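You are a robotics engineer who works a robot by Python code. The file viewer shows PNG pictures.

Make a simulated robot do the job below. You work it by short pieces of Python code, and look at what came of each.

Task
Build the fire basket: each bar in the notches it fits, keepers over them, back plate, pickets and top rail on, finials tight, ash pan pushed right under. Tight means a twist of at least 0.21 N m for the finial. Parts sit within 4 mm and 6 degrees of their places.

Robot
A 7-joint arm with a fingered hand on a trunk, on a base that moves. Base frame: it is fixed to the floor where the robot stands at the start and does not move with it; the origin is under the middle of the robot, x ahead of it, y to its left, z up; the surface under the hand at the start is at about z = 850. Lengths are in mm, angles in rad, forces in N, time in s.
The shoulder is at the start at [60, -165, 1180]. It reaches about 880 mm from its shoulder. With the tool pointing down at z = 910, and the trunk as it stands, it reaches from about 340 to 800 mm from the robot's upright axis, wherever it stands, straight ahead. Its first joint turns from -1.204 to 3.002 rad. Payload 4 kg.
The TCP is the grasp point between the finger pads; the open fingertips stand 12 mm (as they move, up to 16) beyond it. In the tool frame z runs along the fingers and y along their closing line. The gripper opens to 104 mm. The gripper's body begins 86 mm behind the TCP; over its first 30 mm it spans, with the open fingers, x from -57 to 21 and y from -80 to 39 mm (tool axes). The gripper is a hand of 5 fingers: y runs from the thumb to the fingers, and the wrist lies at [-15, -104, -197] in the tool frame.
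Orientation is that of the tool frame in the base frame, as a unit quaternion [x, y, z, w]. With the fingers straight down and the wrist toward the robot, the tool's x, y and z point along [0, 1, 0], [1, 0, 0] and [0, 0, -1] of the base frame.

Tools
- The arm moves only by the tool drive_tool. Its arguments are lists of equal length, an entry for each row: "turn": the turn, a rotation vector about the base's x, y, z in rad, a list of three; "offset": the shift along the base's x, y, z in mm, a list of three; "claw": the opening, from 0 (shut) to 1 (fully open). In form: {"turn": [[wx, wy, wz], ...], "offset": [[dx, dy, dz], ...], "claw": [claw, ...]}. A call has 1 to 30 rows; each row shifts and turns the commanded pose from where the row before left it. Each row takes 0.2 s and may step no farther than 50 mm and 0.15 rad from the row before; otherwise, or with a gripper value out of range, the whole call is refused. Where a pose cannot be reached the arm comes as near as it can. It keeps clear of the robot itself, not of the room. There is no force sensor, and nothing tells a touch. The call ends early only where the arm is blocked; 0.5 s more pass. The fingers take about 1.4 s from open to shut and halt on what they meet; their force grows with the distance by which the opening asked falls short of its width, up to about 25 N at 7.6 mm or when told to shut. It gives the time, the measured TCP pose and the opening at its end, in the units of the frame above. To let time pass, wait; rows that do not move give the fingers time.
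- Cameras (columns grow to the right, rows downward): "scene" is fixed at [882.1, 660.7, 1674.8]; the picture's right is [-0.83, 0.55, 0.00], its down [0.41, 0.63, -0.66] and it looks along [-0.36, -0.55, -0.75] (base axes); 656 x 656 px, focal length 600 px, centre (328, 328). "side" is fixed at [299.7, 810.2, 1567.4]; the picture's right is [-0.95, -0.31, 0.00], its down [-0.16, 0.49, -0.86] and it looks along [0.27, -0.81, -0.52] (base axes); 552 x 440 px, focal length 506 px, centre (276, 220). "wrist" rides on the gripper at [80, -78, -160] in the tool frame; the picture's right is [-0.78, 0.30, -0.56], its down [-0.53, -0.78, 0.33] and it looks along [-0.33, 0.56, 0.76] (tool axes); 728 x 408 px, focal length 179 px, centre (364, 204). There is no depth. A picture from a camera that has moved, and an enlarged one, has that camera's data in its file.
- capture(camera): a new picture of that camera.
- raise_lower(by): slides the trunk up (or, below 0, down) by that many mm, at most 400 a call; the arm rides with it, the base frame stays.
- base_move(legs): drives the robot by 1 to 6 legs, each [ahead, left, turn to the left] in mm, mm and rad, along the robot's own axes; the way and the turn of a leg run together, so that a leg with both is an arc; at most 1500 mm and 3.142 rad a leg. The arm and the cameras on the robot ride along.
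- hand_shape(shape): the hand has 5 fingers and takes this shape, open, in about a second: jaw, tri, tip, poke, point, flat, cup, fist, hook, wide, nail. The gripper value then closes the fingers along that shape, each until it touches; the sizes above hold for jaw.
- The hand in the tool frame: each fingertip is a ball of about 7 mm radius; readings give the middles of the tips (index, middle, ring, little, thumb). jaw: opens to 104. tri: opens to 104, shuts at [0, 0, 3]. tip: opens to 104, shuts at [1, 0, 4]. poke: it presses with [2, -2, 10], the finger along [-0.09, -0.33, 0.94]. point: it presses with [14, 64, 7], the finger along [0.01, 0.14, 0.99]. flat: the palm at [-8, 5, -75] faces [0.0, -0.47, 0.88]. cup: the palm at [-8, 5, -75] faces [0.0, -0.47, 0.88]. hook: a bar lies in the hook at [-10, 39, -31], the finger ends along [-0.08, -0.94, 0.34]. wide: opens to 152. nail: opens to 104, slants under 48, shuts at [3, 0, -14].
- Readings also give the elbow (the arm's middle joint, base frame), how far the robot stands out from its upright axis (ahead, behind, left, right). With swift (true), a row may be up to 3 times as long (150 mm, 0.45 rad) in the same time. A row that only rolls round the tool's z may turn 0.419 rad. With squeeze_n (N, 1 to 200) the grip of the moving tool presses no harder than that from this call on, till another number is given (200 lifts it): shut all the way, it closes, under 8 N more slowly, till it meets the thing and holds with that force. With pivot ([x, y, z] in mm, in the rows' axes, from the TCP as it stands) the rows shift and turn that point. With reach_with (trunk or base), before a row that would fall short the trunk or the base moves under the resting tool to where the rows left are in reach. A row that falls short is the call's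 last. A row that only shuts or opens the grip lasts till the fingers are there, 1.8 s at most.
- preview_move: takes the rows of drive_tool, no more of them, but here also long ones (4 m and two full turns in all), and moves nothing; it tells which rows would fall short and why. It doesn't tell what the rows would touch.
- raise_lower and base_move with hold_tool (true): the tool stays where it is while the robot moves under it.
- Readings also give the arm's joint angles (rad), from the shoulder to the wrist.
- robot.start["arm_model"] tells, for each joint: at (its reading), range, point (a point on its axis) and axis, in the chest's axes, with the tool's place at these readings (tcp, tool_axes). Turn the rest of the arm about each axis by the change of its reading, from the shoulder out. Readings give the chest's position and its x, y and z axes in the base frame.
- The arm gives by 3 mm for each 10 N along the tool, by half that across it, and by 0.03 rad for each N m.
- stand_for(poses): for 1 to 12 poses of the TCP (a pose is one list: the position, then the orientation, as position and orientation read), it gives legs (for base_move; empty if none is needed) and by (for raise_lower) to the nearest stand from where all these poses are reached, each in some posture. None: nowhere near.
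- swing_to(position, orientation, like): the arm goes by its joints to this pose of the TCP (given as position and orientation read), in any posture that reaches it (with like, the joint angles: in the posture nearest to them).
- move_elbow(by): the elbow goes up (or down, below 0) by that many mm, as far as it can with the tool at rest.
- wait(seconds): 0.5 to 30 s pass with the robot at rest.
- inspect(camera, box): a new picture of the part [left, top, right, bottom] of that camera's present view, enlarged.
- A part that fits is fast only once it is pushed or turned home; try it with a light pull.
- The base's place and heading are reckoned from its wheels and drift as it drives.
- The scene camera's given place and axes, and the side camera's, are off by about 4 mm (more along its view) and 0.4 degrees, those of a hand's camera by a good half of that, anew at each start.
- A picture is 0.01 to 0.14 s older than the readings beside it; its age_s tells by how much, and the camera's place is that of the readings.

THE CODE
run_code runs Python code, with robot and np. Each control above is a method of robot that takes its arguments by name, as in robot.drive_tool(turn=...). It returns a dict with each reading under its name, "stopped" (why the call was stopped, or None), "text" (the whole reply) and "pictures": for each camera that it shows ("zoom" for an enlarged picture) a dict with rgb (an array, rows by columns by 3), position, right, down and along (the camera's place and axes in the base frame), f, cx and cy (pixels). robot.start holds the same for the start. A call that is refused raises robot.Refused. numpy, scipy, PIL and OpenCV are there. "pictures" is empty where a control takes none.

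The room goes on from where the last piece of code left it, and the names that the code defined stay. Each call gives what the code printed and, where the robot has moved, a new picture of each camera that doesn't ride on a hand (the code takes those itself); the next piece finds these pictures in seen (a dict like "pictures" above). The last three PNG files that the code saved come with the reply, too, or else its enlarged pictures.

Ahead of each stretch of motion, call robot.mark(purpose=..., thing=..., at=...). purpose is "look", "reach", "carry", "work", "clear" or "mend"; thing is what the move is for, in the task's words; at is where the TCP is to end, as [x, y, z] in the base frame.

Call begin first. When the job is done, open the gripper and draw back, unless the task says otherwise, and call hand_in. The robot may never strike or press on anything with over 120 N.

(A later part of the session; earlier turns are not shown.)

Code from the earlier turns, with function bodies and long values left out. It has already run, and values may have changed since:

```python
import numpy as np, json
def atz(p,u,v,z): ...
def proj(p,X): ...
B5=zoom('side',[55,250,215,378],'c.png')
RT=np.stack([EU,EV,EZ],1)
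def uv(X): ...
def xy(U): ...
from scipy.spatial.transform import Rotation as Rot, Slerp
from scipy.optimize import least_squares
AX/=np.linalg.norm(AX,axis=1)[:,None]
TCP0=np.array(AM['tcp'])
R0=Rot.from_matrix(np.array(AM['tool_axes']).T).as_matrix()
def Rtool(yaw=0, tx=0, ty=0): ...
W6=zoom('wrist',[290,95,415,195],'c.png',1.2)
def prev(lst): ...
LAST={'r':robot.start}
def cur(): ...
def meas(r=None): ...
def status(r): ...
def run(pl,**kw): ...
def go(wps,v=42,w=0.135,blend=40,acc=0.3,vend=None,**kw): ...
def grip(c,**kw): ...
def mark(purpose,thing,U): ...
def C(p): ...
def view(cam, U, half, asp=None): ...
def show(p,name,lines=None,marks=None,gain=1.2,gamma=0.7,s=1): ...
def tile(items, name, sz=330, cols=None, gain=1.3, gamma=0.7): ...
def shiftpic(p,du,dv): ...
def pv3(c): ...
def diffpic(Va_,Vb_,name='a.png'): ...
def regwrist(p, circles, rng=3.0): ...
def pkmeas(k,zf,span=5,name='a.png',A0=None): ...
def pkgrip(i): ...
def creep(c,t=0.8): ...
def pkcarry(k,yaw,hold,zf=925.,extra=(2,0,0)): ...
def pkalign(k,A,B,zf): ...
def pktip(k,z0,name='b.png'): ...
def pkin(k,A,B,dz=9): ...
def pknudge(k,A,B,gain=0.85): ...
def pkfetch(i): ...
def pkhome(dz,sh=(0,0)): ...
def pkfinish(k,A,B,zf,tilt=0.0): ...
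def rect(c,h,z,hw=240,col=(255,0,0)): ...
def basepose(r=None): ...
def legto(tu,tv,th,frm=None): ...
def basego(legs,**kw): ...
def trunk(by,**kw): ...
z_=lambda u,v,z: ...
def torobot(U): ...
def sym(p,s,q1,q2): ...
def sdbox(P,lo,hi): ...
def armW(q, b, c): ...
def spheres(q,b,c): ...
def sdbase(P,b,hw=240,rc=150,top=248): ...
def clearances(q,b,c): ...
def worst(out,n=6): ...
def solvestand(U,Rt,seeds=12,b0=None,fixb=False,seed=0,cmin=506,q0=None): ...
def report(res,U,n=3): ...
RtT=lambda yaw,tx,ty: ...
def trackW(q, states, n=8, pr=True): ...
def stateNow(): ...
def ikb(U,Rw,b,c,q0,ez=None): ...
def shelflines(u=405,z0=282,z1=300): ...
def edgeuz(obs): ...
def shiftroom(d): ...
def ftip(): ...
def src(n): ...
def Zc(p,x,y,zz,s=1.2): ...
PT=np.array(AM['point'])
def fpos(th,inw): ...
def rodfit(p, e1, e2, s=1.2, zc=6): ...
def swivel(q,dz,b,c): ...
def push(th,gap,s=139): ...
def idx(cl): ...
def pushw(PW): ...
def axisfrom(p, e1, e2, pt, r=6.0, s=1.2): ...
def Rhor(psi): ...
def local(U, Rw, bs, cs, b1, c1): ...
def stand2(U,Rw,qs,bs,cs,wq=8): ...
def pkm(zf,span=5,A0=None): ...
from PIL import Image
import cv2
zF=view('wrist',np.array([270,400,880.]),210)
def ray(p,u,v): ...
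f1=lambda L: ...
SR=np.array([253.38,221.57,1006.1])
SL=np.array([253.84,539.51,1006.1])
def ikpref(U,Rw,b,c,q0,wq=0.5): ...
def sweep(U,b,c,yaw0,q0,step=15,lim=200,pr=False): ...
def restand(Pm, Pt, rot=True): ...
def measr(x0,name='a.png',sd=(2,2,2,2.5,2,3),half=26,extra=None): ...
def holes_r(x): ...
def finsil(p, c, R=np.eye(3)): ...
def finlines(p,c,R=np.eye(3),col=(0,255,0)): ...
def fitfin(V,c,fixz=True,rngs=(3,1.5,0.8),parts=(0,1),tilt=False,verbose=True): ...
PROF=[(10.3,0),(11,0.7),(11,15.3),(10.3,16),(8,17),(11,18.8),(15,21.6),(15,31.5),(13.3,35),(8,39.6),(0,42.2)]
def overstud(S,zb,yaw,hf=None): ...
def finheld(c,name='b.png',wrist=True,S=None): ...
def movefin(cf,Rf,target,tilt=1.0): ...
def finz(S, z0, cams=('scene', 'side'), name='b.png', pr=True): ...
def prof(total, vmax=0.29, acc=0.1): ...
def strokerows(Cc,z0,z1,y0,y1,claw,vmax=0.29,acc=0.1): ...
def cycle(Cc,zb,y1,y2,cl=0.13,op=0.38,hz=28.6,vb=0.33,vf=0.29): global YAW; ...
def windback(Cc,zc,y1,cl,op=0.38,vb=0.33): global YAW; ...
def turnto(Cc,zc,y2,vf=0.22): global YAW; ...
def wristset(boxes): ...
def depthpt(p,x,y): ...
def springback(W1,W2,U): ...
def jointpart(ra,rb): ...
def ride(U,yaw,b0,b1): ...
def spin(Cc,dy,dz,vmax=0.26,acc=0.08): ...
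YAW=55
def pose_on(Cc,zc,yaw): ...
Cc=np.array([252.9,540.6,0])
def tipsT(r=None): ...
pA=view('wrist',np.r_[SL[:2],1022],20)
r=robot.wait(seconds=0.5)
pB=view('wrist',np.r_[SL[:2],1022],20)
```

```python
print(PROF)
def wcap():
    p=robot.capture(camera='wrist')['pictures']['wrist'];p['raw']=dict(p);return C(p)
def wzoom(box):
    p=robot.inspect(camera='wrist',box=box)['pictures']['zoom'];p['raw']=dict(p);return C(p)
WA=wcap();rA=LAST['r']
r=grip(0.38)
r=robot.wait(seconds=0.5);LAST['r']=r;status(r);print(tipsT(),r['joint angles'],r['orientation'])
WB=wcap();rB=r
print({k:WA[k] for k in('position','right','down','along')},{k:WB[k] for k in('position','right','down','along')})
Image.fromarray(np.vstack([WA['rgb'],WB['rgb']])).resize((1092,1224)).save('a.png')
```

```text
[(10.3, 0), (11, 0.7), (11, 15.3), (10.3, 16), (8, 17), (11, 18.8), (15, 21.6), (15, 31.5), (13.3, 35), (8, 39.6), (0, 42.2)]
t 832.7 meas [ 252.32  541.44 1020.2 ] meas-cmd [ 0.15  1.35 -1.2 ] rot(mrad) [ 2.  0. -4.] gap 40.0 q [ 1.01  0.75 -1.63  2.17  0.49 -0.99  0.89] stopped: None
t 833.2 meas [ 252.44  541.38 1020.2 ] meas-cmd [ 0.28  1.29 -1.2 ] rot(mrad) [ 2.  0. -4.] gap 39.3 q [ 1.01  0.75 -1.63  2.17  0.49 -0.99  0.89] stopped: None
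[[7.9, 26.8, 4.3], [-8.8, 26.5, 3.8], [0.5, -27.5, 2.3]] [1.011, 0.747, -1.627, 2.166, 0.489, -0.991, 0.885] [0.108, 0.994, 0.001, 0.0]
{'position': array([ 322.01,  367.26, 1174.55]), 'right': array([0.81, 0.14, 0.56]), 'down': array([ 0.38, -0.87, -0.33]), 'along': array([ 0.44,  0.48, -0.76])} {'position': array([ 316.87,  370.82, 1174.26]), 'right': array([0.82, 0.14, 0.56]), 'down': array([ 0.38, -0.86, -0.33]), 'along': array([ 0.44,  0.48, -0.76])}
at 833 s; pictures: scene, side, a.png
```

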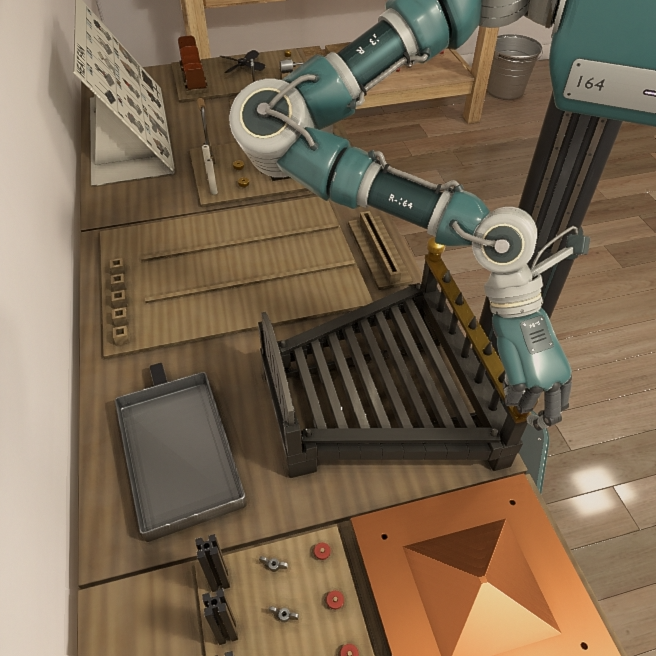

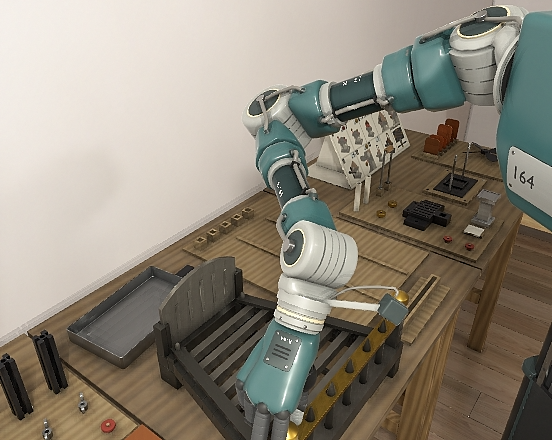

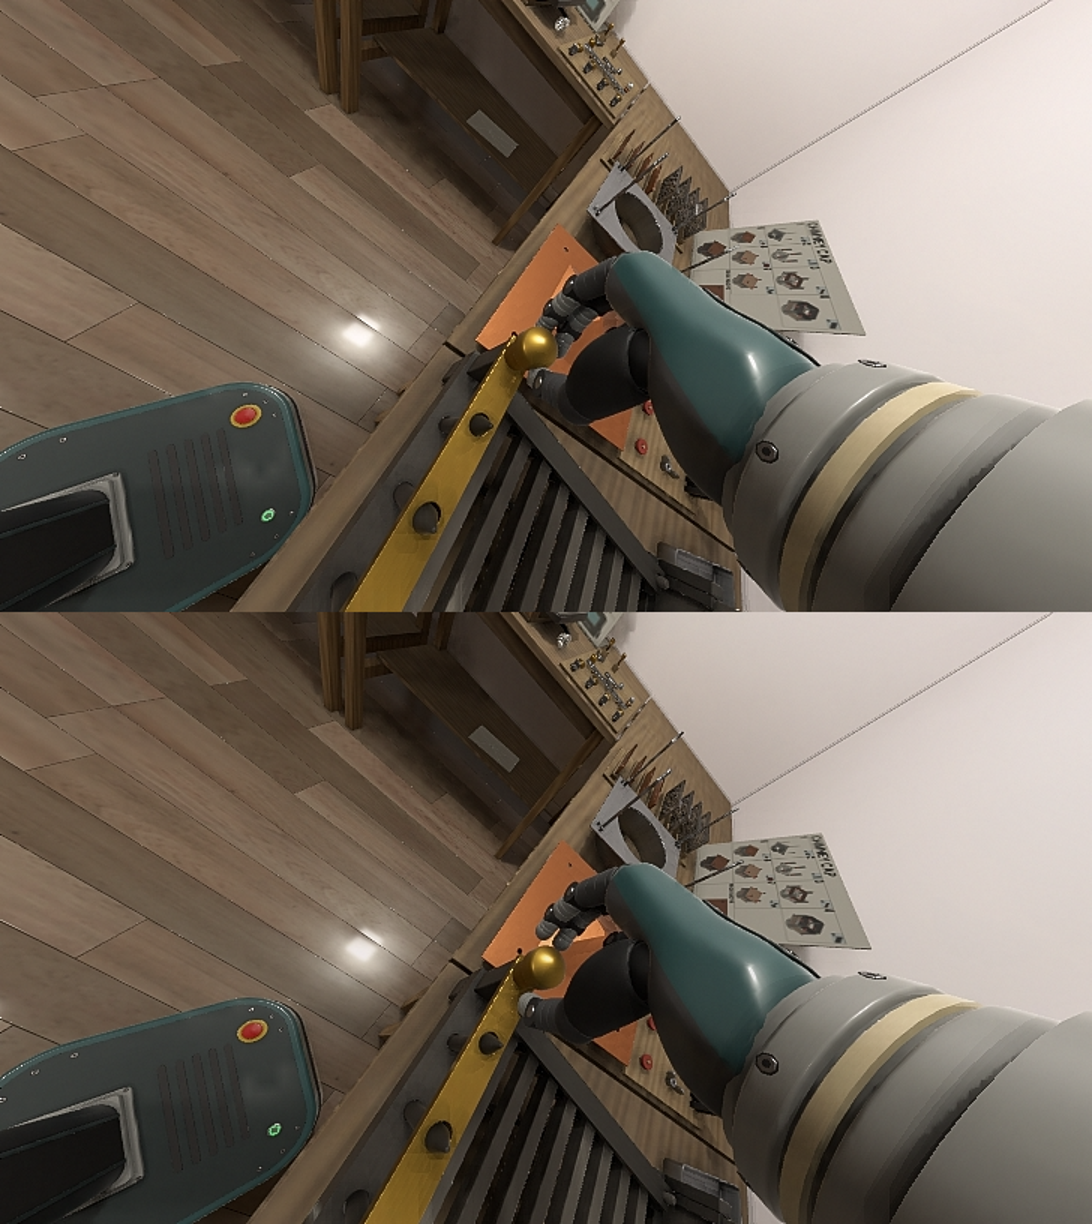

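```python
def relpose(A_,B_,pr=True):
    gA=cv2.cvtColor(A_['rgb'],cv2.COLOR_RGB2GRAY);gB=cv2.cvtColor(B_['rgb'],cv2.COLOR_RGB2GRAY)
    cl=cv2.createCLAHE(2.0,(8,8));gA=cl.apply(cv2.GaussianBlur(gA,(0,0),0.9));gB=cl.apply(cv2.GaussianBlur(gB,(0,0),0.9))
    m=np.full(gA.shape,255,np.uint8);cv2.fillPoly(m,[np.array([[335,235],[365,175],[430,155],[560,225],[728,255],[728,408],[480,408],[470,335],[400,305],[335,280]])],0)
    pa=cv2.goodFeaturesToTrack(gA,600,0.01,7,mask=m,blockSize=5)
    pb,st,er=cv2.calcOpticalFlowPyrLK(gA,gB,pa,None,winSize=(15,15),maxLevel=2,criteria=(3,50,0.001))
    pa=pa[st[:,0]==1,0]+.5;pb=pb[st[:,0]==1,0]+.5
    P=[];Q_=[];W=[]
    for a,b in zip(pa,pb):
        Xt=uv(atz(A_,a[0],a[1],860));Xf=uv(atz(A_,a[0],a[1],0));d=xy(Xt)-A_['position']
        if d@A_['along']<0: continue
        if Xt[0]>892: X=uv(A_['position']+d*(892-uv(A_['position'])[0])/(Xt[0]-uv(A_['position'])[0]));w=1
        elif Xt[0]>300 and Xt[1]>600: X=Xt;w=1
        elif Xt[0]>222 or (Xt[0]>190 and Xt[1]<560): continue
        elif Xf[0]<222 and np.linalg.norm(Xf[:2]-basepose()[:2])>430: X=Xf;w=1
        else: continue
        P.append(xy(X));Q_.append(b)
    P=np.array(P);Q_=np.array(Q_);M=np.array([A_['right'],A_['down'],A_['along']]);t0=B_['position']-A_['position']
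    def f(y):
        D=Rot.from_rotvec(y[:3]*1e-3).as_matrix();c=((P-A_['position']-y[3:])@D)@M.T
        return np.r_[((c[:,:2]/c[:,2:]*A_['f']+[A_['cx'],A_['cy']])-Q_).ravel()/0.15,(y[3:]-t0)/0.6]
    s=least_squares(f,np.r_[0,0,0,t0],loss='cauchy');y=s.x
    cov=np.linalg.inv(s.jac.T@s.jac)
    if pr: print('n',len(P),'turn mrad',(RT.T@y[:3]).round(2),'+-',np.sqrt(np.diag(cov))[:3].round(2),'cam shift',(RT.T@y[3:]).round(2),'read',(RT.T@t0).round(2),'med',np.median(np.abs(s.fun)).round(2))
    return RT.T@y[:3]
relpose(WA,WB)
MA=np.array([WA['right'],WA['down'],WA['along']]);MB=np.array([WB['right'],WB['down'],WB['along']]);print((RT.T@Rot.from_matrix(MB.T@MA).as_rotvec()*1e3).round(1))
print(AX,PT,TCP0,R0)
```

```text
n 247 turn mrad [0.73 9.75 3.79] +- [0.17 0.18 0.19] cam shift [-4.08  0.42  0.05] read [-6.    1.75 -0.29] med 1.85
[0.7 8.  2.6]
[[ 0.   -1.    0.  ]
 [ 0.62 -0.   -0.78]
 [ 0.78 -0.    0.62]
 [-0.59 -0.29  0.75]
 [-0.52  0.85 -0.08]
 [ 0.7   0.48  0.53]
 [ 0.6  -0.   -0.8 ]] [[  57.9  -94.3    0.1]
 [  57.9 -164.3    0.1]
 [ 137.9 -164.6   63.3]
 [ 321.1 -145.9  215.4]
 [ 280.   -50.2  220.4]
 [ 166.6  134.7  203.2]
 [ 199.8  134.7  159.3]] [271.5 149.6   6.2] [[ 0.  1.  0.]
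 [ 1. -0. -0.]
 [-0.  0. -1.]]
at 833 s; pictures: none, as the robot has not moved
```

```python
U,R=meas();Rt=RT.T@R
pw=view('wrist',np.r_[SL[:2],1012],40);cw,_=fitfin([pw],np.r_[253.2,540.6,991.7],fixz=True,rngs=(3,1.5,0.8));print('finial in hand',Rt.T@(cw-U))
tile([(pw,np.r_[SL[:2],1012],38,finlines(pw,cw))],'b.png',sz=500,cols=1)
```

```text
finial [252.31 539.92 991.7   -0.     0.  ] n 81 med 0.63
finial in hand [ 0.32 -1.49 28.5 ]
at 833 s; pictures: b.png
```

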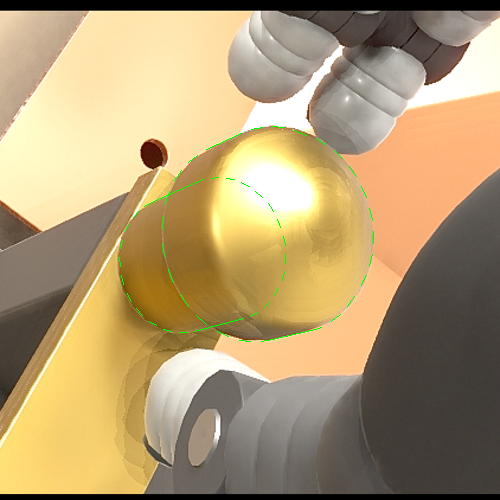

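```python
U,R=cur();Rt=RT.T@R;Un=U+Rt@np.array([2.3,-1.0,-1.6])
mark('work','second finial',Un)
r=run([((U+Un)/2,R,0.33),(Un,R,0.28),(Un,R,0.0)])
r=robot.wait(seconds=0.5);LAST['r']=r;status(r);print(tipsT(),r['joint angles'])
Cc2=Un+Rt@np.array([-1.8,-0.3,0])
r=run(spin(Cc2,-22,0,0.09,0.05));YAW-=22
print(tipsT(),r['joint angles'])
WA=wcap();pw=view('wrist',np.r_[SL[:2],1012],40)
U,R=meas();Rt=RT.T@R;cw,_=fitfin([pw],np.r_[252.6,540.2,991.7],fixz=True,rngs=(3,1.5,0.8));print('finial in hand',Rt.T@(cw-U))
tile([(pw,np.r_[SL[:2],1012],38,finlines(pw,cw))],'b.png',sz=500,cols=1)
```

```text
t 834.8 meas [ 250.73  539.37 1021.  ] meas-cmd [ 0.71  0.59 -2.  ] rot(mrad) [ 0.  0. -4.] gap 22.8 q [ 1.01  0.74 -1.63  2.17  0.48 -1.    0.89] stopped: None
t 835.3 meas [ 250.79  539.5  1021.  ] meas-cmd [ 0.77  0.71 -2.  ] rot(mrad) [ 0.  0. -4.] gap 22.8 q [ 1.01  0.74 -1.63  2.17  0.48 -1.    0.89] stopped: None
[[7.8, 17.2, 2.8], [-8.5, 19.0, 3.4], [0.0, -18.1, 0.9]] [1.007, 0.745, -1.627, 2.175, 0.483, -1.0, 0.888]
t 836.8 meas [ 248.84  540.16 1021.4 ] meas-cmd [-1.33  0.7  -1.6 ] rot(mrad) [-2. -0. 10.] gap 22.3 q [ 0.91  0.66 -1.56  2.2   0.3  -1.32  1.24] stopped: None
[[8.6, 15.1, 3.2], [-7.6, 19.6, 3.0], [-4.7, -18.0, 1.8]] [0.906, 0.656, -1.564, 2.204, 0.305, -1.323, 1.239]
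finial [252.   538.92 991.7    0.     0.  ] n 75 med 0.77
finial in hand [-3.34 -0.42 29.7 ]
at 837 s; pictures: scene, side, b.png
```

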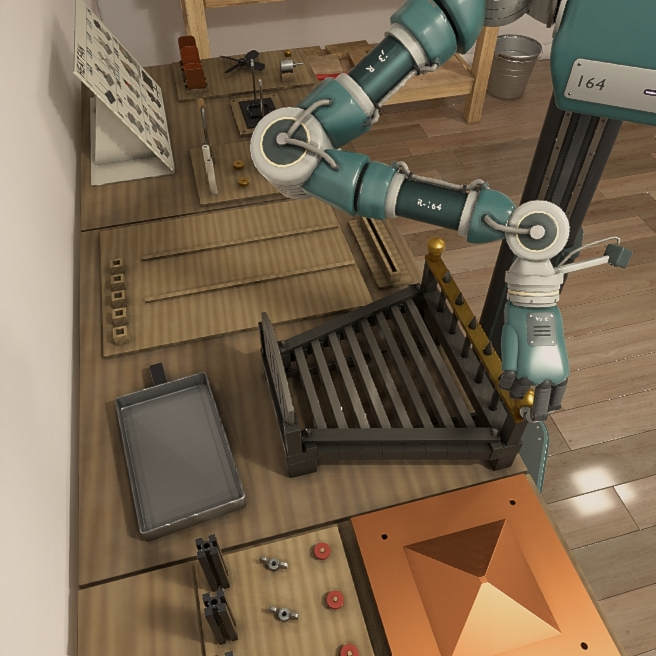

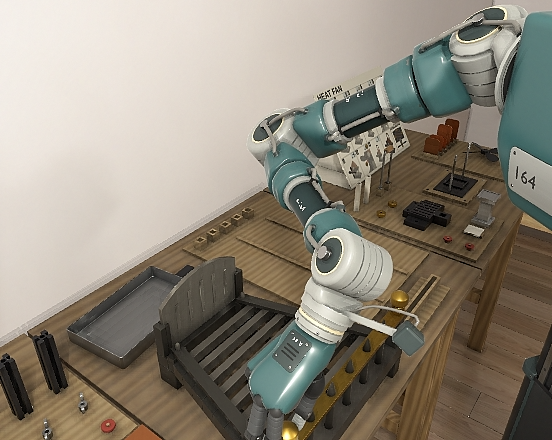

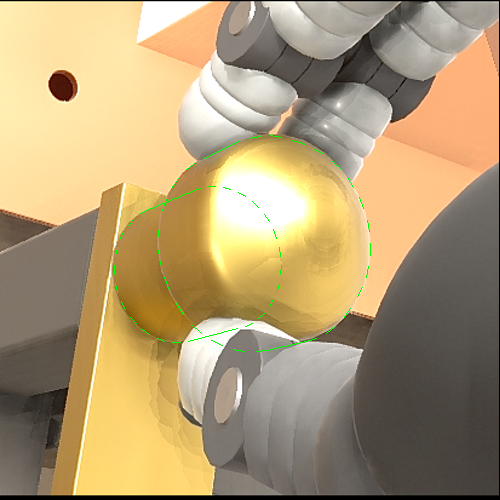

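```python
r=run(spin(Cc2,-10,0,0.07,0.05));YAW-=10
print(tipsT(),r['joint angles'])
WA=wcap()
r=grip(0.38)
print(tipsT(),r['joint angles'])
WB=wcap();relpose(WA,WB)
MA=np.array([WA['right'],WA['down'],WA['along']]);MB=np.array([WB['right'],WB['down'],WB['along']]);print((RT.T@Rot.from_matrix(MB.T@MA).as_rotvec()*1e3).round(1))
zz=finz(SL,992.0,cams=('scene','side','wrist'))
```

```text
t 838.0 meas [ 249.08  540.68 1021.6 ] meas-cmd [-1.25  0.94 -1.4 ] rot(mrad) [ 0.  4. 16.] gap 22.5 q [ 0.86  0.6  -1.53  2.2   0.26 -1.47  1.37] stopped: None
[[8.6, 15.1, 3.2], [-9.1, 19.3, 3.1], [-3.1, -18.9, 2.0]] [0.86, 0.604, -1.531, 2.199, 0.257, -1.471, 1.368]
t 839.5 meas [ 251.94  540.45 1021.  ] meas-cmd [ 1.61  0.71 -2.  ] rot(mrad) [-2. -2. -2.] gap 39.7 q [ 0.86  0.6  -1.53  2.2   0.25 -1.49  1.38] stopped: None
[[9.1, 26.2, 4.2], [-8.8, 26.1, 4.2], [0.6, -28.3, 2.5]] [0.857, 0.6, -1.531, 2.197, 0.246, -1.487, 1.381]
n 187 turn mrad [  1.47  -4.1  -18.89] +- [0.21 0.15 0.19] cam shift [ 1.09  2.71 -1.52] read [ 1.74  0.88 -3.01] med 0.85
[  2.7  -5.8 -17.2]
finial base z [992.2  992.27 986.86]
at 840 s; pictures: scene, side, b.png
```

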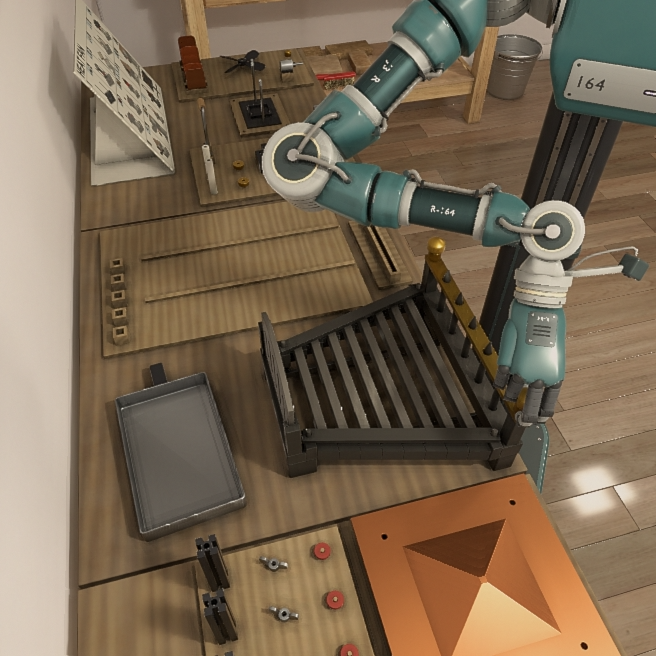

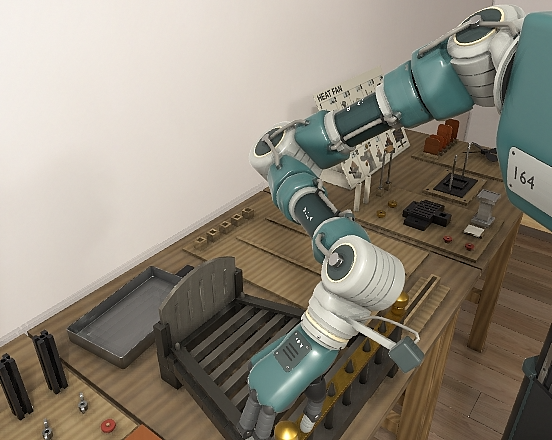

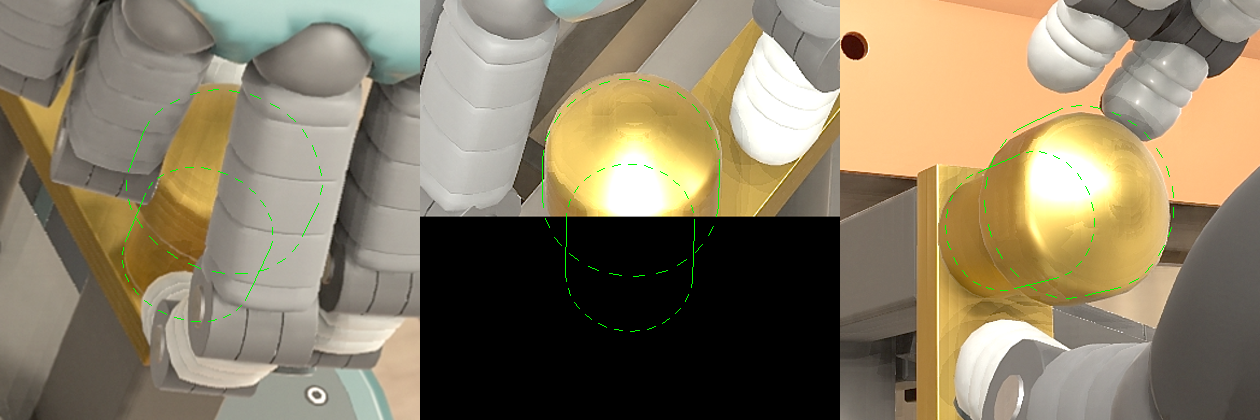

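```python
q0=np.array(LAST['r']['joint angles']);s0=stateNow();bB=s0[2];print(bB,YAW)
for ya in (130,160,190,220,250):
    print('yaw',ya)
    st=[s0,(s0[0]+[0,0,50],RtT(75,0,0),bB,1410),(np.array([290,380,1080.]),RtT((75+ya)/2,0,0),bB,1410),(SR*[1,1,0]+[0,0,1070],RtT(ya,0,0),bB,1410),(SR*[1,1,0]+[0,0,1022],RtT(ya,0,0),bB,1410),(SR*[1,1,0]+[0,0,1022],RtT(ya-32,0,0),bB,1410)]
    Q=trackW(q0,st,n=6)
```

```text
[ 28.07 212.07  54.61] 66
yaw 130
[ 250.  540. 1073.] q [ 0.96  0.68 -1.48  2.3   0.42 -1.43  1.24] err 0.0 jm 0.22 |q6| 1.43 elbow [ 489.  237. 1254.] {'hand-frame': 38, 'base-legL': 113, 'wrist-frame': 131, 'base-legR': 131}
[ 290.  380. 1080.] q [ 1.    1.37 -1.64  2.48  0.71 -0.69  0.52] err 26.9 jm 0.03 |q6| 0.69 elbow [ 506.   34. 1361.] {'hand-frame': 73, 'base-legL': 113, 'base-legR': 131, 'body-slab': 156}
[ 253.  222. 1070.] q [ 0.59  1.84 -1.68  2.48  1.85 -0.27 -1.36] err 45.3 jm 0.03 |q6| 0.26 elbow [ 443.  -62. 1468.] {'hand-frame': 52, 'base-legL': 113, 'base-legR': 131, 'wrist-frame': 140}
[ 253.  222. 1022.] q [-0.6   1.79 -0.71  2.48 -0.37 -0.13  0.85] err 39.3 jm 0.03 |q6| 0.02 elbow [ 495.    8. 1452.] {'hand-frame': 20, 'base-legL': 113, 'wrist-frame': 118, 'base-legR': 131}
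[ 253.  222. 1022.] q [ 0.02  1.67 -1.53  2.48 -0.98 -0.5   1.64] err 32.0 jm 0.03 |q6| 0.15 elbow [ 473.  -33. 1423.] {'hand-frame': 5, 'base-legL': 113, 'wrist-frame': 118, 'base-legR': 131}
yaw 160
[ 250.  540. 1073.] q [ 0.96  0.68 -1.48  2.3   0.42 -1.43  1.24] err 0.0 jm 0.22 |q6| 1.43 elbow [ 489.  237. 1254.] {'hand-frame': 38, 'base-legL': 113, 'wrist-frame': 131, 'base-legR': 131}
[ 290.  380. 1080.] q [ 1.04  1.38 -1.63  2.48  0.98 -0.66  0.11] err 7.6 jm 0.03 |q6| 0.66 elbow [ 506.   30. 1367.] {'hand-frame': 81, 'base-legL': 113, 'base-legR': 131, 'body-slab': 156}
[ 253.  222. 1070.] q [ 0.67  1.71 -1.52  2.48  1.75 -0.71 -1.44] err 27.1 jm 0.03 |q6| 0.61 elbow [ 463.  -45. 1431.] {'hand-frame': 63, 'base-legL': 113, 'base-legR': 131, 'wrist-frame': 149}
[ 253.  222. 1022.] q [ 0.51  1.62 -1.51  2.48  1.45 -0.6  -1.25] err 22.9 jm 0.03 |q6| 0.60 elbow [ 475.  -31. 1408.] {'hand-frame': 29, 'base-legL': 113, 'wrist-frame': 121, 'base-legR': 131}
[ 253.  222. 1022.] q [-0.24  1.73 -1.04  2.48  0.08 -0.13  0.38] err 15.1 jm 0.03 |q6| 0.13 elbow [ 482.  -16. 1445.] {'hand-frame': 19, 'base-legL': 113, 'wrist-frame': 118, 'base-legR': 131}
yaw 190
[ 250.  540. 1073.] q [ 0.96  0.68 -1.48  2.3   0.42 -1.43  1.24] err 0.0 jm 0.22 |q6| 1.43 elbow [ 489.  237. 1254.] {'hand-frame': 38, 'base-legL': 113, 'wrist-frame': 131, 'base-legR': 131}
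[ 290.  380. 1080.] q [ 1.14  1.36 -1.68  2.44  1.3  -0.68 -0.33] err 0.0 jm 0.07 |q6| 0.68 elbow [ 510.   39. 1371.] {'hand-frame': 81, 'base-legL': 113, 'base-legR': 131, 'body-slab': 156}
[ 253.  222. 1070.] q [ 0.79  1.5  -1.5   2.48  1.69 -1.11 -1.58] err 16.4 jm 0.03 |q6| 0.71 elbow [ 489.   -6. 1382.] {'hand-frame': 69, 'base-legL': 113, 'base-legR': 131, 'body-slab': 156}
[ 253.  222. 1022.] q [ 0.66  1.44 -1.52  2.44  1.52 -1.02 -1.54] err 12.4 jm 0.03 |q6| 1.02 elbow [ 491.    2. 1362.] {'hand-frame': 29, 'base-legL': 113, 'wrist-frame': 121, 'base-legR': 131}
[ 253.  222. 1022.] q [ 0.58  1.63 -1.59  2.48  1.44 -0.58 -1.22] err 0.4 jm 0.03 |q6| 0.58 elbow [ 473.  -33. 1410.] {'hand-frame': 29, 'base-legL': 113, 'wrist-frame': 121, 'base-legR': 131}
yaw 220
[ 250.  540. 1073.] q [ 0.96  0.68 -1.48  2.3   0.42 -1.43  1.24] err 0.0 jm 0.22 |q6| 1.43 elbow [ 489.  237. 1254.] {'hand-frame': 38, 'base-legL': 113, 'wrist-frame': 131, 'base-legR': 131}
[ 290.  380. 1080.] q [ 1.17  1.31 -1.66  2.36  1.58 -0.78 -0.73] err 0.0 jm 0.11 |q6| 0.71 elbow [ 516.   57. 1366.] {'hand-frame': 81, 'base-legL': 113, 'base-legR': 131, 'body-slab': 156}
[ 253.  222. 1070.] q [ 0.9   1.28 -1.56  2.48  1.63 -1.43 -1.73] err 13.3 jm 0.03 |q6| 0.87 elbow [ 510.   55. 1338.] {'hand-frame': 71, 'base-legL': 113, 'base-legR': 131, 'body-slab': 156}
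[ 253.  222. 1022.] q [ 0.72  1.24 -1.52  2.43  1.46 -1.38 -1.75] err 9.3 jm 0.03 |q6| 1.38 elbow [ 502.   52. 1315.] {'hand-frame': 29, 'base-legL': 113, 'wrist-frame': 121, 'cam-frame': 124}
[ 253.  222. 1022.] q [ 0.64  1.46 -1.51  2.45  1.52 -0.99 -1.53] err 0.0 jm 0.07 |q6| 0.99 elbow [ 490.   -1. 1365.] {'hand-frame': 29, 'base-legL': 113, 'wrist-frame': 121, 'cam-frame': 124}
yaw 250
[ 250.  540. 1073.] q [ 0.96  0.68 -1.48  2.3   0.42 -1.43  1.24] err 0.0 jm 0.22 |q6| 1.43 elbow [ 489.  237. 1254.] {'hand-frame': 38, 'base-legL': 113, 'wrist-frame': 131, 'base-legR': 131}
[ 290.  380. 1080.] q [ 1.17  1.23 -1.63  2.29  1.74 -0.93 -1.03] err 0.0 jm 0.14 |q6| 0.73 elbow [ 521.   80. 1359.] {'hand-frame': 81, 'base-legL': 113, 'base-legR': 131, 'body-slab': 156}
[ 253.  222. 1070.] q [ 0.87  1.04 -1.54  2.48  1.54 -1.75 -1.91] err 18.2 jm 0.03 |q6| 1.06 elbow [ 511.  118. 1289.] {'hand-frame': 68, 'base-legL': 113, 'base-legR': 131, 'body-slab': 156}
[ 253.  222. 1022.] q [ 0.67  1.04 -1.49  2.45  1.34 -1.74 -1.96] err 14.1 jm 0.03 |q6| 1.74 elbow [ 495.   96. 1264.] {'hand-frame': 29, 'base-legL': 113, 'wrist-frame': 121, 'cam-frame': 124}
[ 253.  222. 1022.] q [ 0.6   1.25 -1.38  2.43  1.46 -1.4  -1.74] err 0.0 jm 0.07 |q6| 1.40 elbow [ 496.   41. 1309.] {'hand-frame': 29, 'base-legL': 113, 'wrist-frame': 121, 'cam-frame': 124}
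at 840 s; pictures: none, as the robot has not moved
```

```python
U0_,R0w=cur()
for ya in (205,220):
    W_=[(U0_+[0,0,50],Rtool(75,0,0)),(np.array([330,400,1080.]),Rtool(140,0,0)),(np.array([305,270,1065.]),Rtool(ya-8,0,0)),(np.array([270,228,1050.]),Rtool(ya,0,0)),(np.array([256,222,1040.]),Rtool(ya,0,0)),(np.array([253.4,221.6,1022.]),Rtool(ya,0,0)),(np.array([253.4,221.6,1022.]),Rtool(ya-33,0,0)),(np.array([256,222,1040.]),Rtool(ya-33,0,0)),(np.array([270,228,1052.]),Rtool(ya-33,0,0)),(np.array([400,300,1080.]),Rtool(186,0,0))]
    print(ya);_=prev(W_)
p1=view('scene',np.array([540,400,880.]),170);show(p1,'a.png',s=1.5,gain=1.6,gamma=0.6)
p2=view('scene',np.array([724,390,870.]),170);show(p2,'b.png',s=1.5,gain=1.2,gamma=0.8)
p3=view('side',np.array([640,400,880.]),220);show(p3,'c.png',s=2,gain=1.4,gamma=0.7)
```

```text
205
every row is in reach
fingertips at the last pose, as now bent (base frame): [[449.0, 133.0, 1074.0], [453.0, 151.0, 1074.0], [489.0, 158.0, 1137.0], [493.0, 168.0, 1143.0], [504.0, 129.0, 1075.0]]
220
every row is in reach
fingertips at the last pose, as now bent (base frame): [[449.0, 133.0, 1074.0], [453.0, 151.0, 1074.0], [489.0, 158.0, 1137.0], [493.0, 168.0, 1143.0], [504.0, 129.0, 1075.0]]
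at 840 s; pictures: scene, side, a.png, b.png, c.png
```

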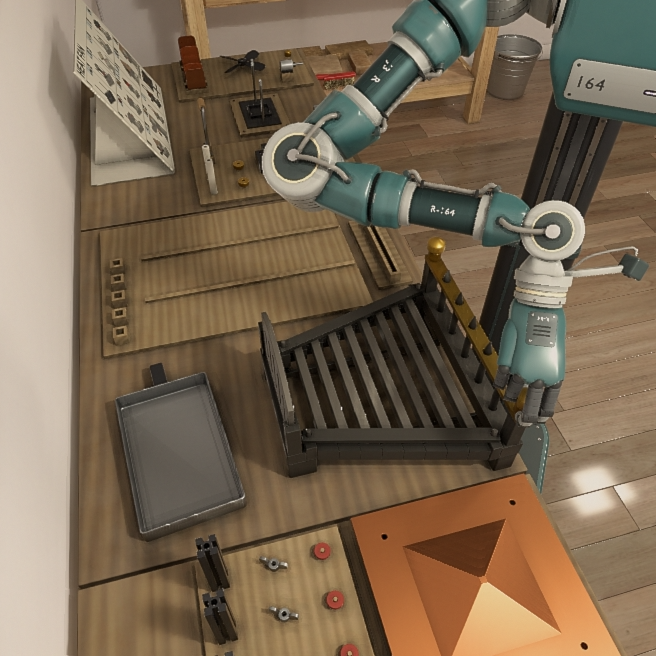

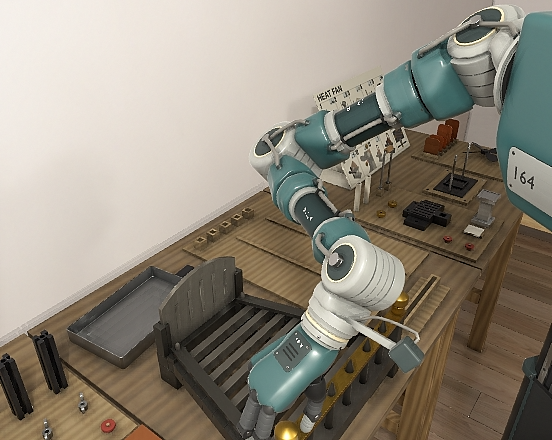

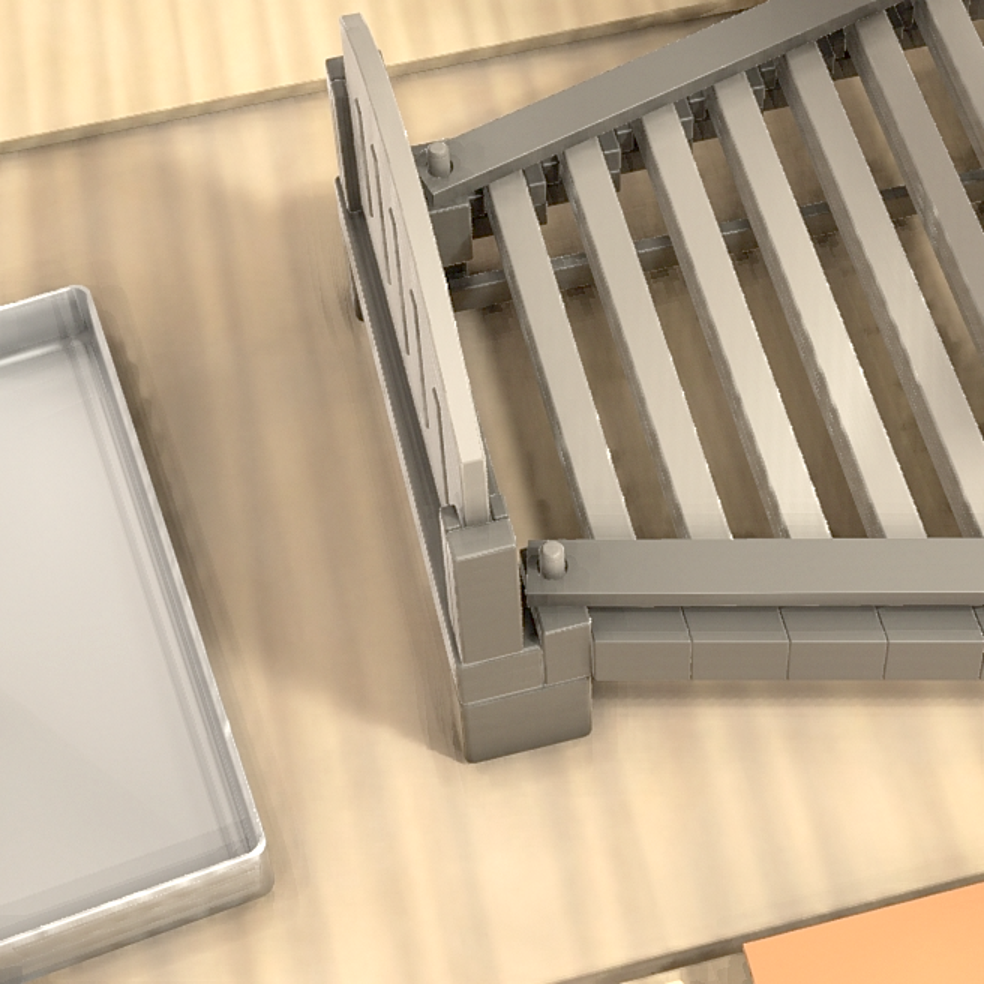

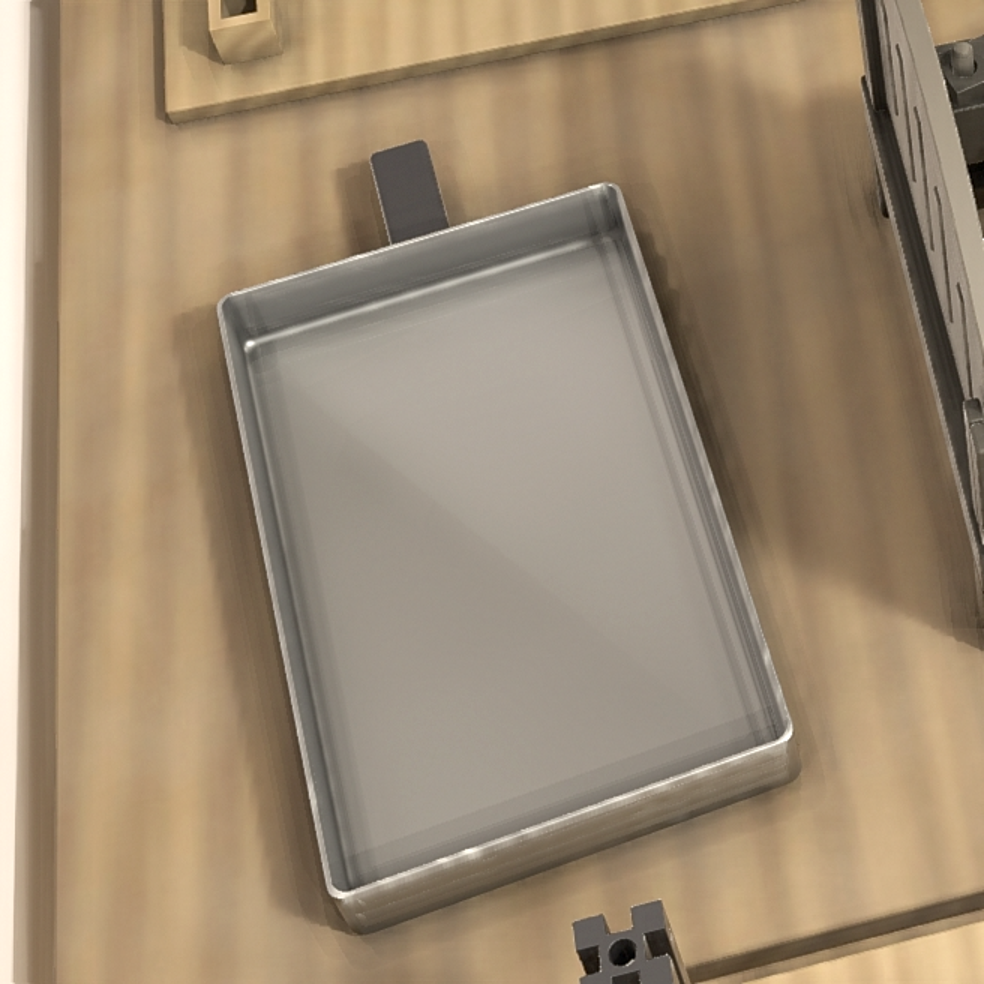

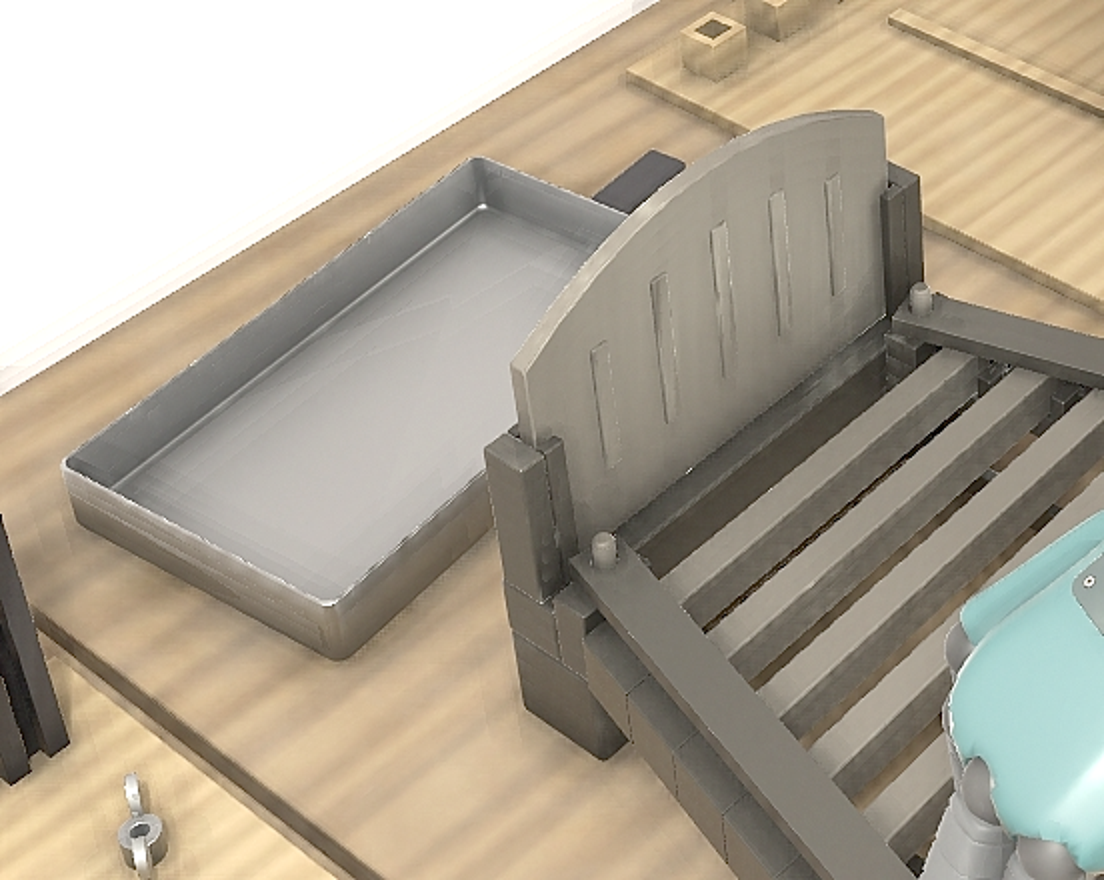

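```python
pics={}
def scan(name,o,d=0):
    if isinstance(o,dict) and 'rgb' in o and 'position' in o:
        pics.setdefault(id(o['rgb']),(name,o))
    elif d<3 and isinstance(o,dict):
        for k,v in list(o.items())[:50]: scan(name+'['+repr(k)+']',v,d+1)
    elif d<3 and isinstance(o,(list,tuple)) and len(o)<50:
        for k,v in enumerate(o): scan(name+'[%d]'%k,v,d+1)
for k,v in list(globals().items()):
    if k not in('pics','__builtins__'): scan(k,v)
X=xy([540,380,865.])
for n_,o in pics.values():
    try:
        q=proj(o,X);d=(X-np.array(o['position']))@np.array(o['along']);h,w_=o['rgb'].shape[:2]
        if d>0 and 0<q[0]<w_ and 0<q[1]<h: print(n_,'f %.0f'%o['f'],uv(np.array(o['position'])).round(0),'px/mm %.2f'%(o['f']/d),q.round(0))
    except Exception as e: pass
```

```text
seen['scene'] f 600 [ 626.  907. 1675.] px/mm 0.63 [296. 414.]
seen['side'] f 506 [  26.  863. 1567.] px/mm 0.53 [212. 348.]
z1 f 1268 [ 626.  907. 1675.] px/mm 1.32 [117. 433.]
s1 f 998 [  26.  863. 1567.] px/mm 1.04 [142. 259.]
s2 f 998 [  26.  863. 1567.] px/mm 1.04 [ 73. 393.]
w f 179 [ 117.  279. 1345.] px/mm 0.29 [333. 159.]
A1 f 3575 [ 626.  907. 1675.] px/mm 3.73 [301. 652.]
B5 f 1741 [  26.  863. 1567.] px/mm 1.82 [540. 337.]
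B1 f 2532 [  26.  863. 1567.] px/mm 2.64 [ 11. 440.]
W1[3] f 538 [ 149.  236. 1176.] px/mm 1.08 [597. 404.]
W2[3] f 538 [ 144.  237. 1177.] px/mm 1.07 [605. 405.]
N6 f 4916 [ 626.  907. 1675.] px/mm 5.13 [168.  36.]
S0 f 600 [ 626.  907. 1675.] px/mm 0.63 [296. 414.]
W6 f 732 [ 117.  279. 1345.] px/mm 1.18 [284. 260.]
SD f 506 [  26.  863. 1567.] px/mm 0.53 [212. 348.]
Pw f 179 [ 351.  182. 1084.] px/mm 0.56 [434. 239.]
SV[1] f 3608 [ 626.  907. 1675.] px/mm 3.76 [329. 197.]
p1 f 1804 [ 626.  907. 1675.] px/mm 1.88 [321. 312.]
pwc f 179 [ 143.  345. 1200.] px/mm 0.35 [393. 191.]
sc f 600 [ 626.  907. 1675.] px/mm 0.62 [293. 413.]
sd_ f 506 [  27.  864. 1564.] px/mm 0.53 [212. 346.]
zs f 917 [  27.  864. 1564.] px/mm 0.96 [183. 270.]
zF f 282 [  89.  382. 1044.] px/mm 0.79 [235. 321.]
zd f 3039 [  27.  864. 1564.] px/mm 3.18 [204. 164.]
cw_ f 179 [ 395.  317. 1239.] px/mm 0.53 [318. 316.]
WA f 179 [ 143.  500. 1177.] px/mm 0.45 [436. 332.]
WB f 179 [ 145.  501. 1174.] px/mm 0.45 [436. 329.]
p3 f 1237 [  27.  864. 1564.] px/mm 1.29 [386. 274.]
at 840 s; pictures: none, as the robot has not moved
```

```python
show(B5,'a.png',s=2.2,gain=1.8,gamma=0.6);show(W6,'b.png',s=1.8,gain=1.8,gamma=0.6);show(zF,'c.png',s=1.8,gain=1.8,gamma=0.6)
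```

```text
at 840 s; pictures: a.png, b.png, c.png
```

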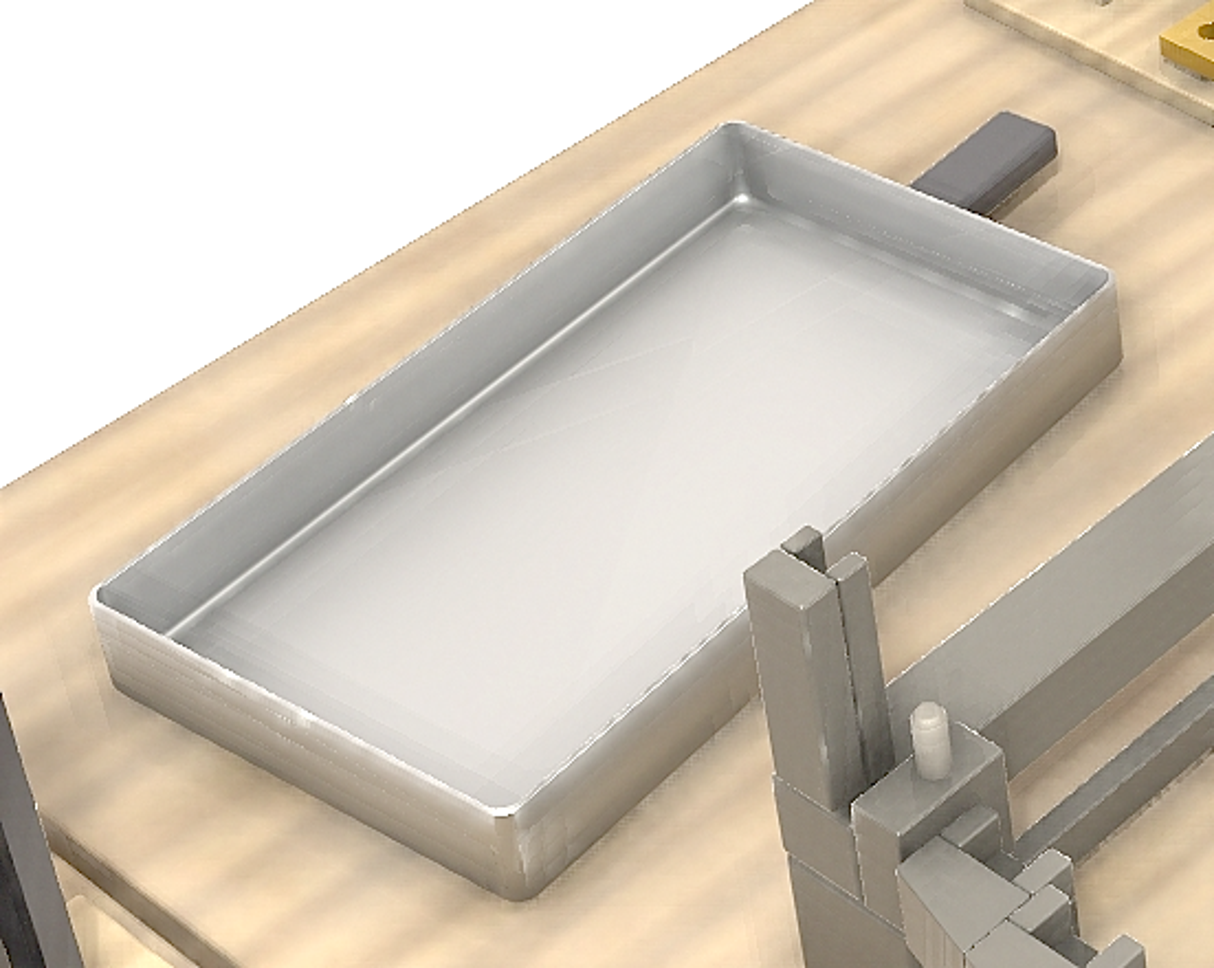

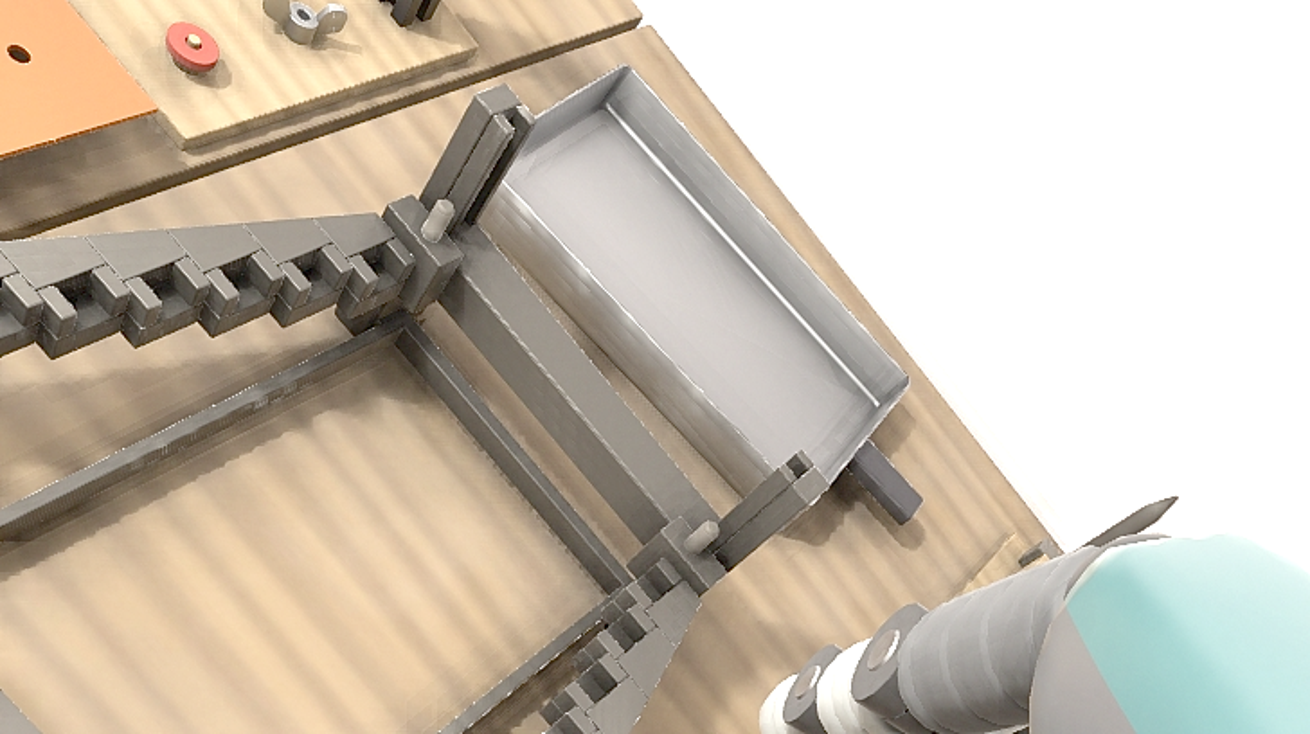

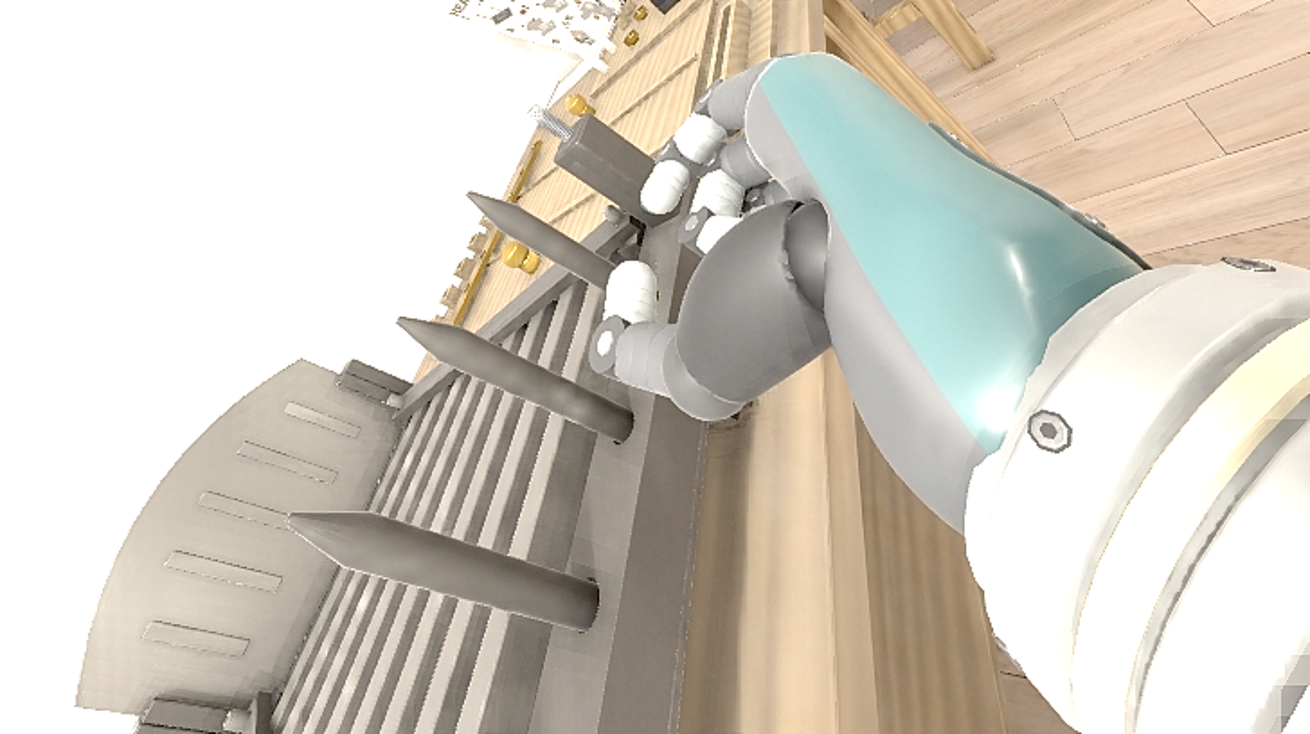

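```python
ya=212
mark('reach','right finial',np.r_[SR[:2],1022.])
U0_,R0w=cur()
go([(U0_+[1.5,0,55],Rtool(70,0,0),0.5,25),(np.array([330,400,1080.]),Rtool(140,0,0),0.5,70),(np.array([298,262,1066.]),Rtool(ya-6,0,0),0.52,30),(np.array([262,224,1053.]),Rtool(ya,0,0),0.52,12),(np.array([254.5,221.8,1040.]),Rtool(ya,0,0),0.52)],v=40,w=0.14,acc=0.25,vend=0.25)
YAW=ya
r=robot.wait(seconds=0.5);LAST['r']=r;status(r);print(r['elbow'],r['chest position'])
U,R=meas();Rt=RT.T@R
pw=view('wrist',np.r_[SR[:2],1012],45);cw,_=fitfin([pw],np.r_[SR[:2],991.7],fixz=True,rngs=(5,3,1.5,0.8));print('finial in hand',Rt.T@(cw-U))
V=[pw,view('scene',np.r_[SR[:2],1020],45),view('side',np.r_[SR[:2],1020],45)]
tile([(p,np.r_[SR[:2],1016],42,finlines(p,cw if p is pw else np.r_[SR[:2],991.7])) for p in V],'b.png',sz=430,cols=3)
```

```text
t 845.8 meas [ 253.58  224.63 1039.9 ] meas-cmd [-0.92  2.83 -0.1 ] rot(mrad) [ 3.  3. -5.] gap 52.6 q [ 1.1   1.29 -1.87  2.48  1.55 -1.22 -1.65] stopped: None
t 846.3 meas [ 253.62  224.22 1040.  ] meas-cmd [-0.88  2.42  0.  ] rot(mrad) [ 1.  4. -5.] gap 52.6 q [ 1.1   1.29 -1.87  2.48  1.55 -1.22 -1.65] stopped: None
[499.9, -136.0, 1351.6] [100.1, 175.1, 1408.1]
finial [252.62 222.6  991.7   -0.    -0.  ] n 80 med 0.74
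finial in hand [ 1.    1.58 48.3 ]
at 846 s; pictures: scene, side, b.png
```

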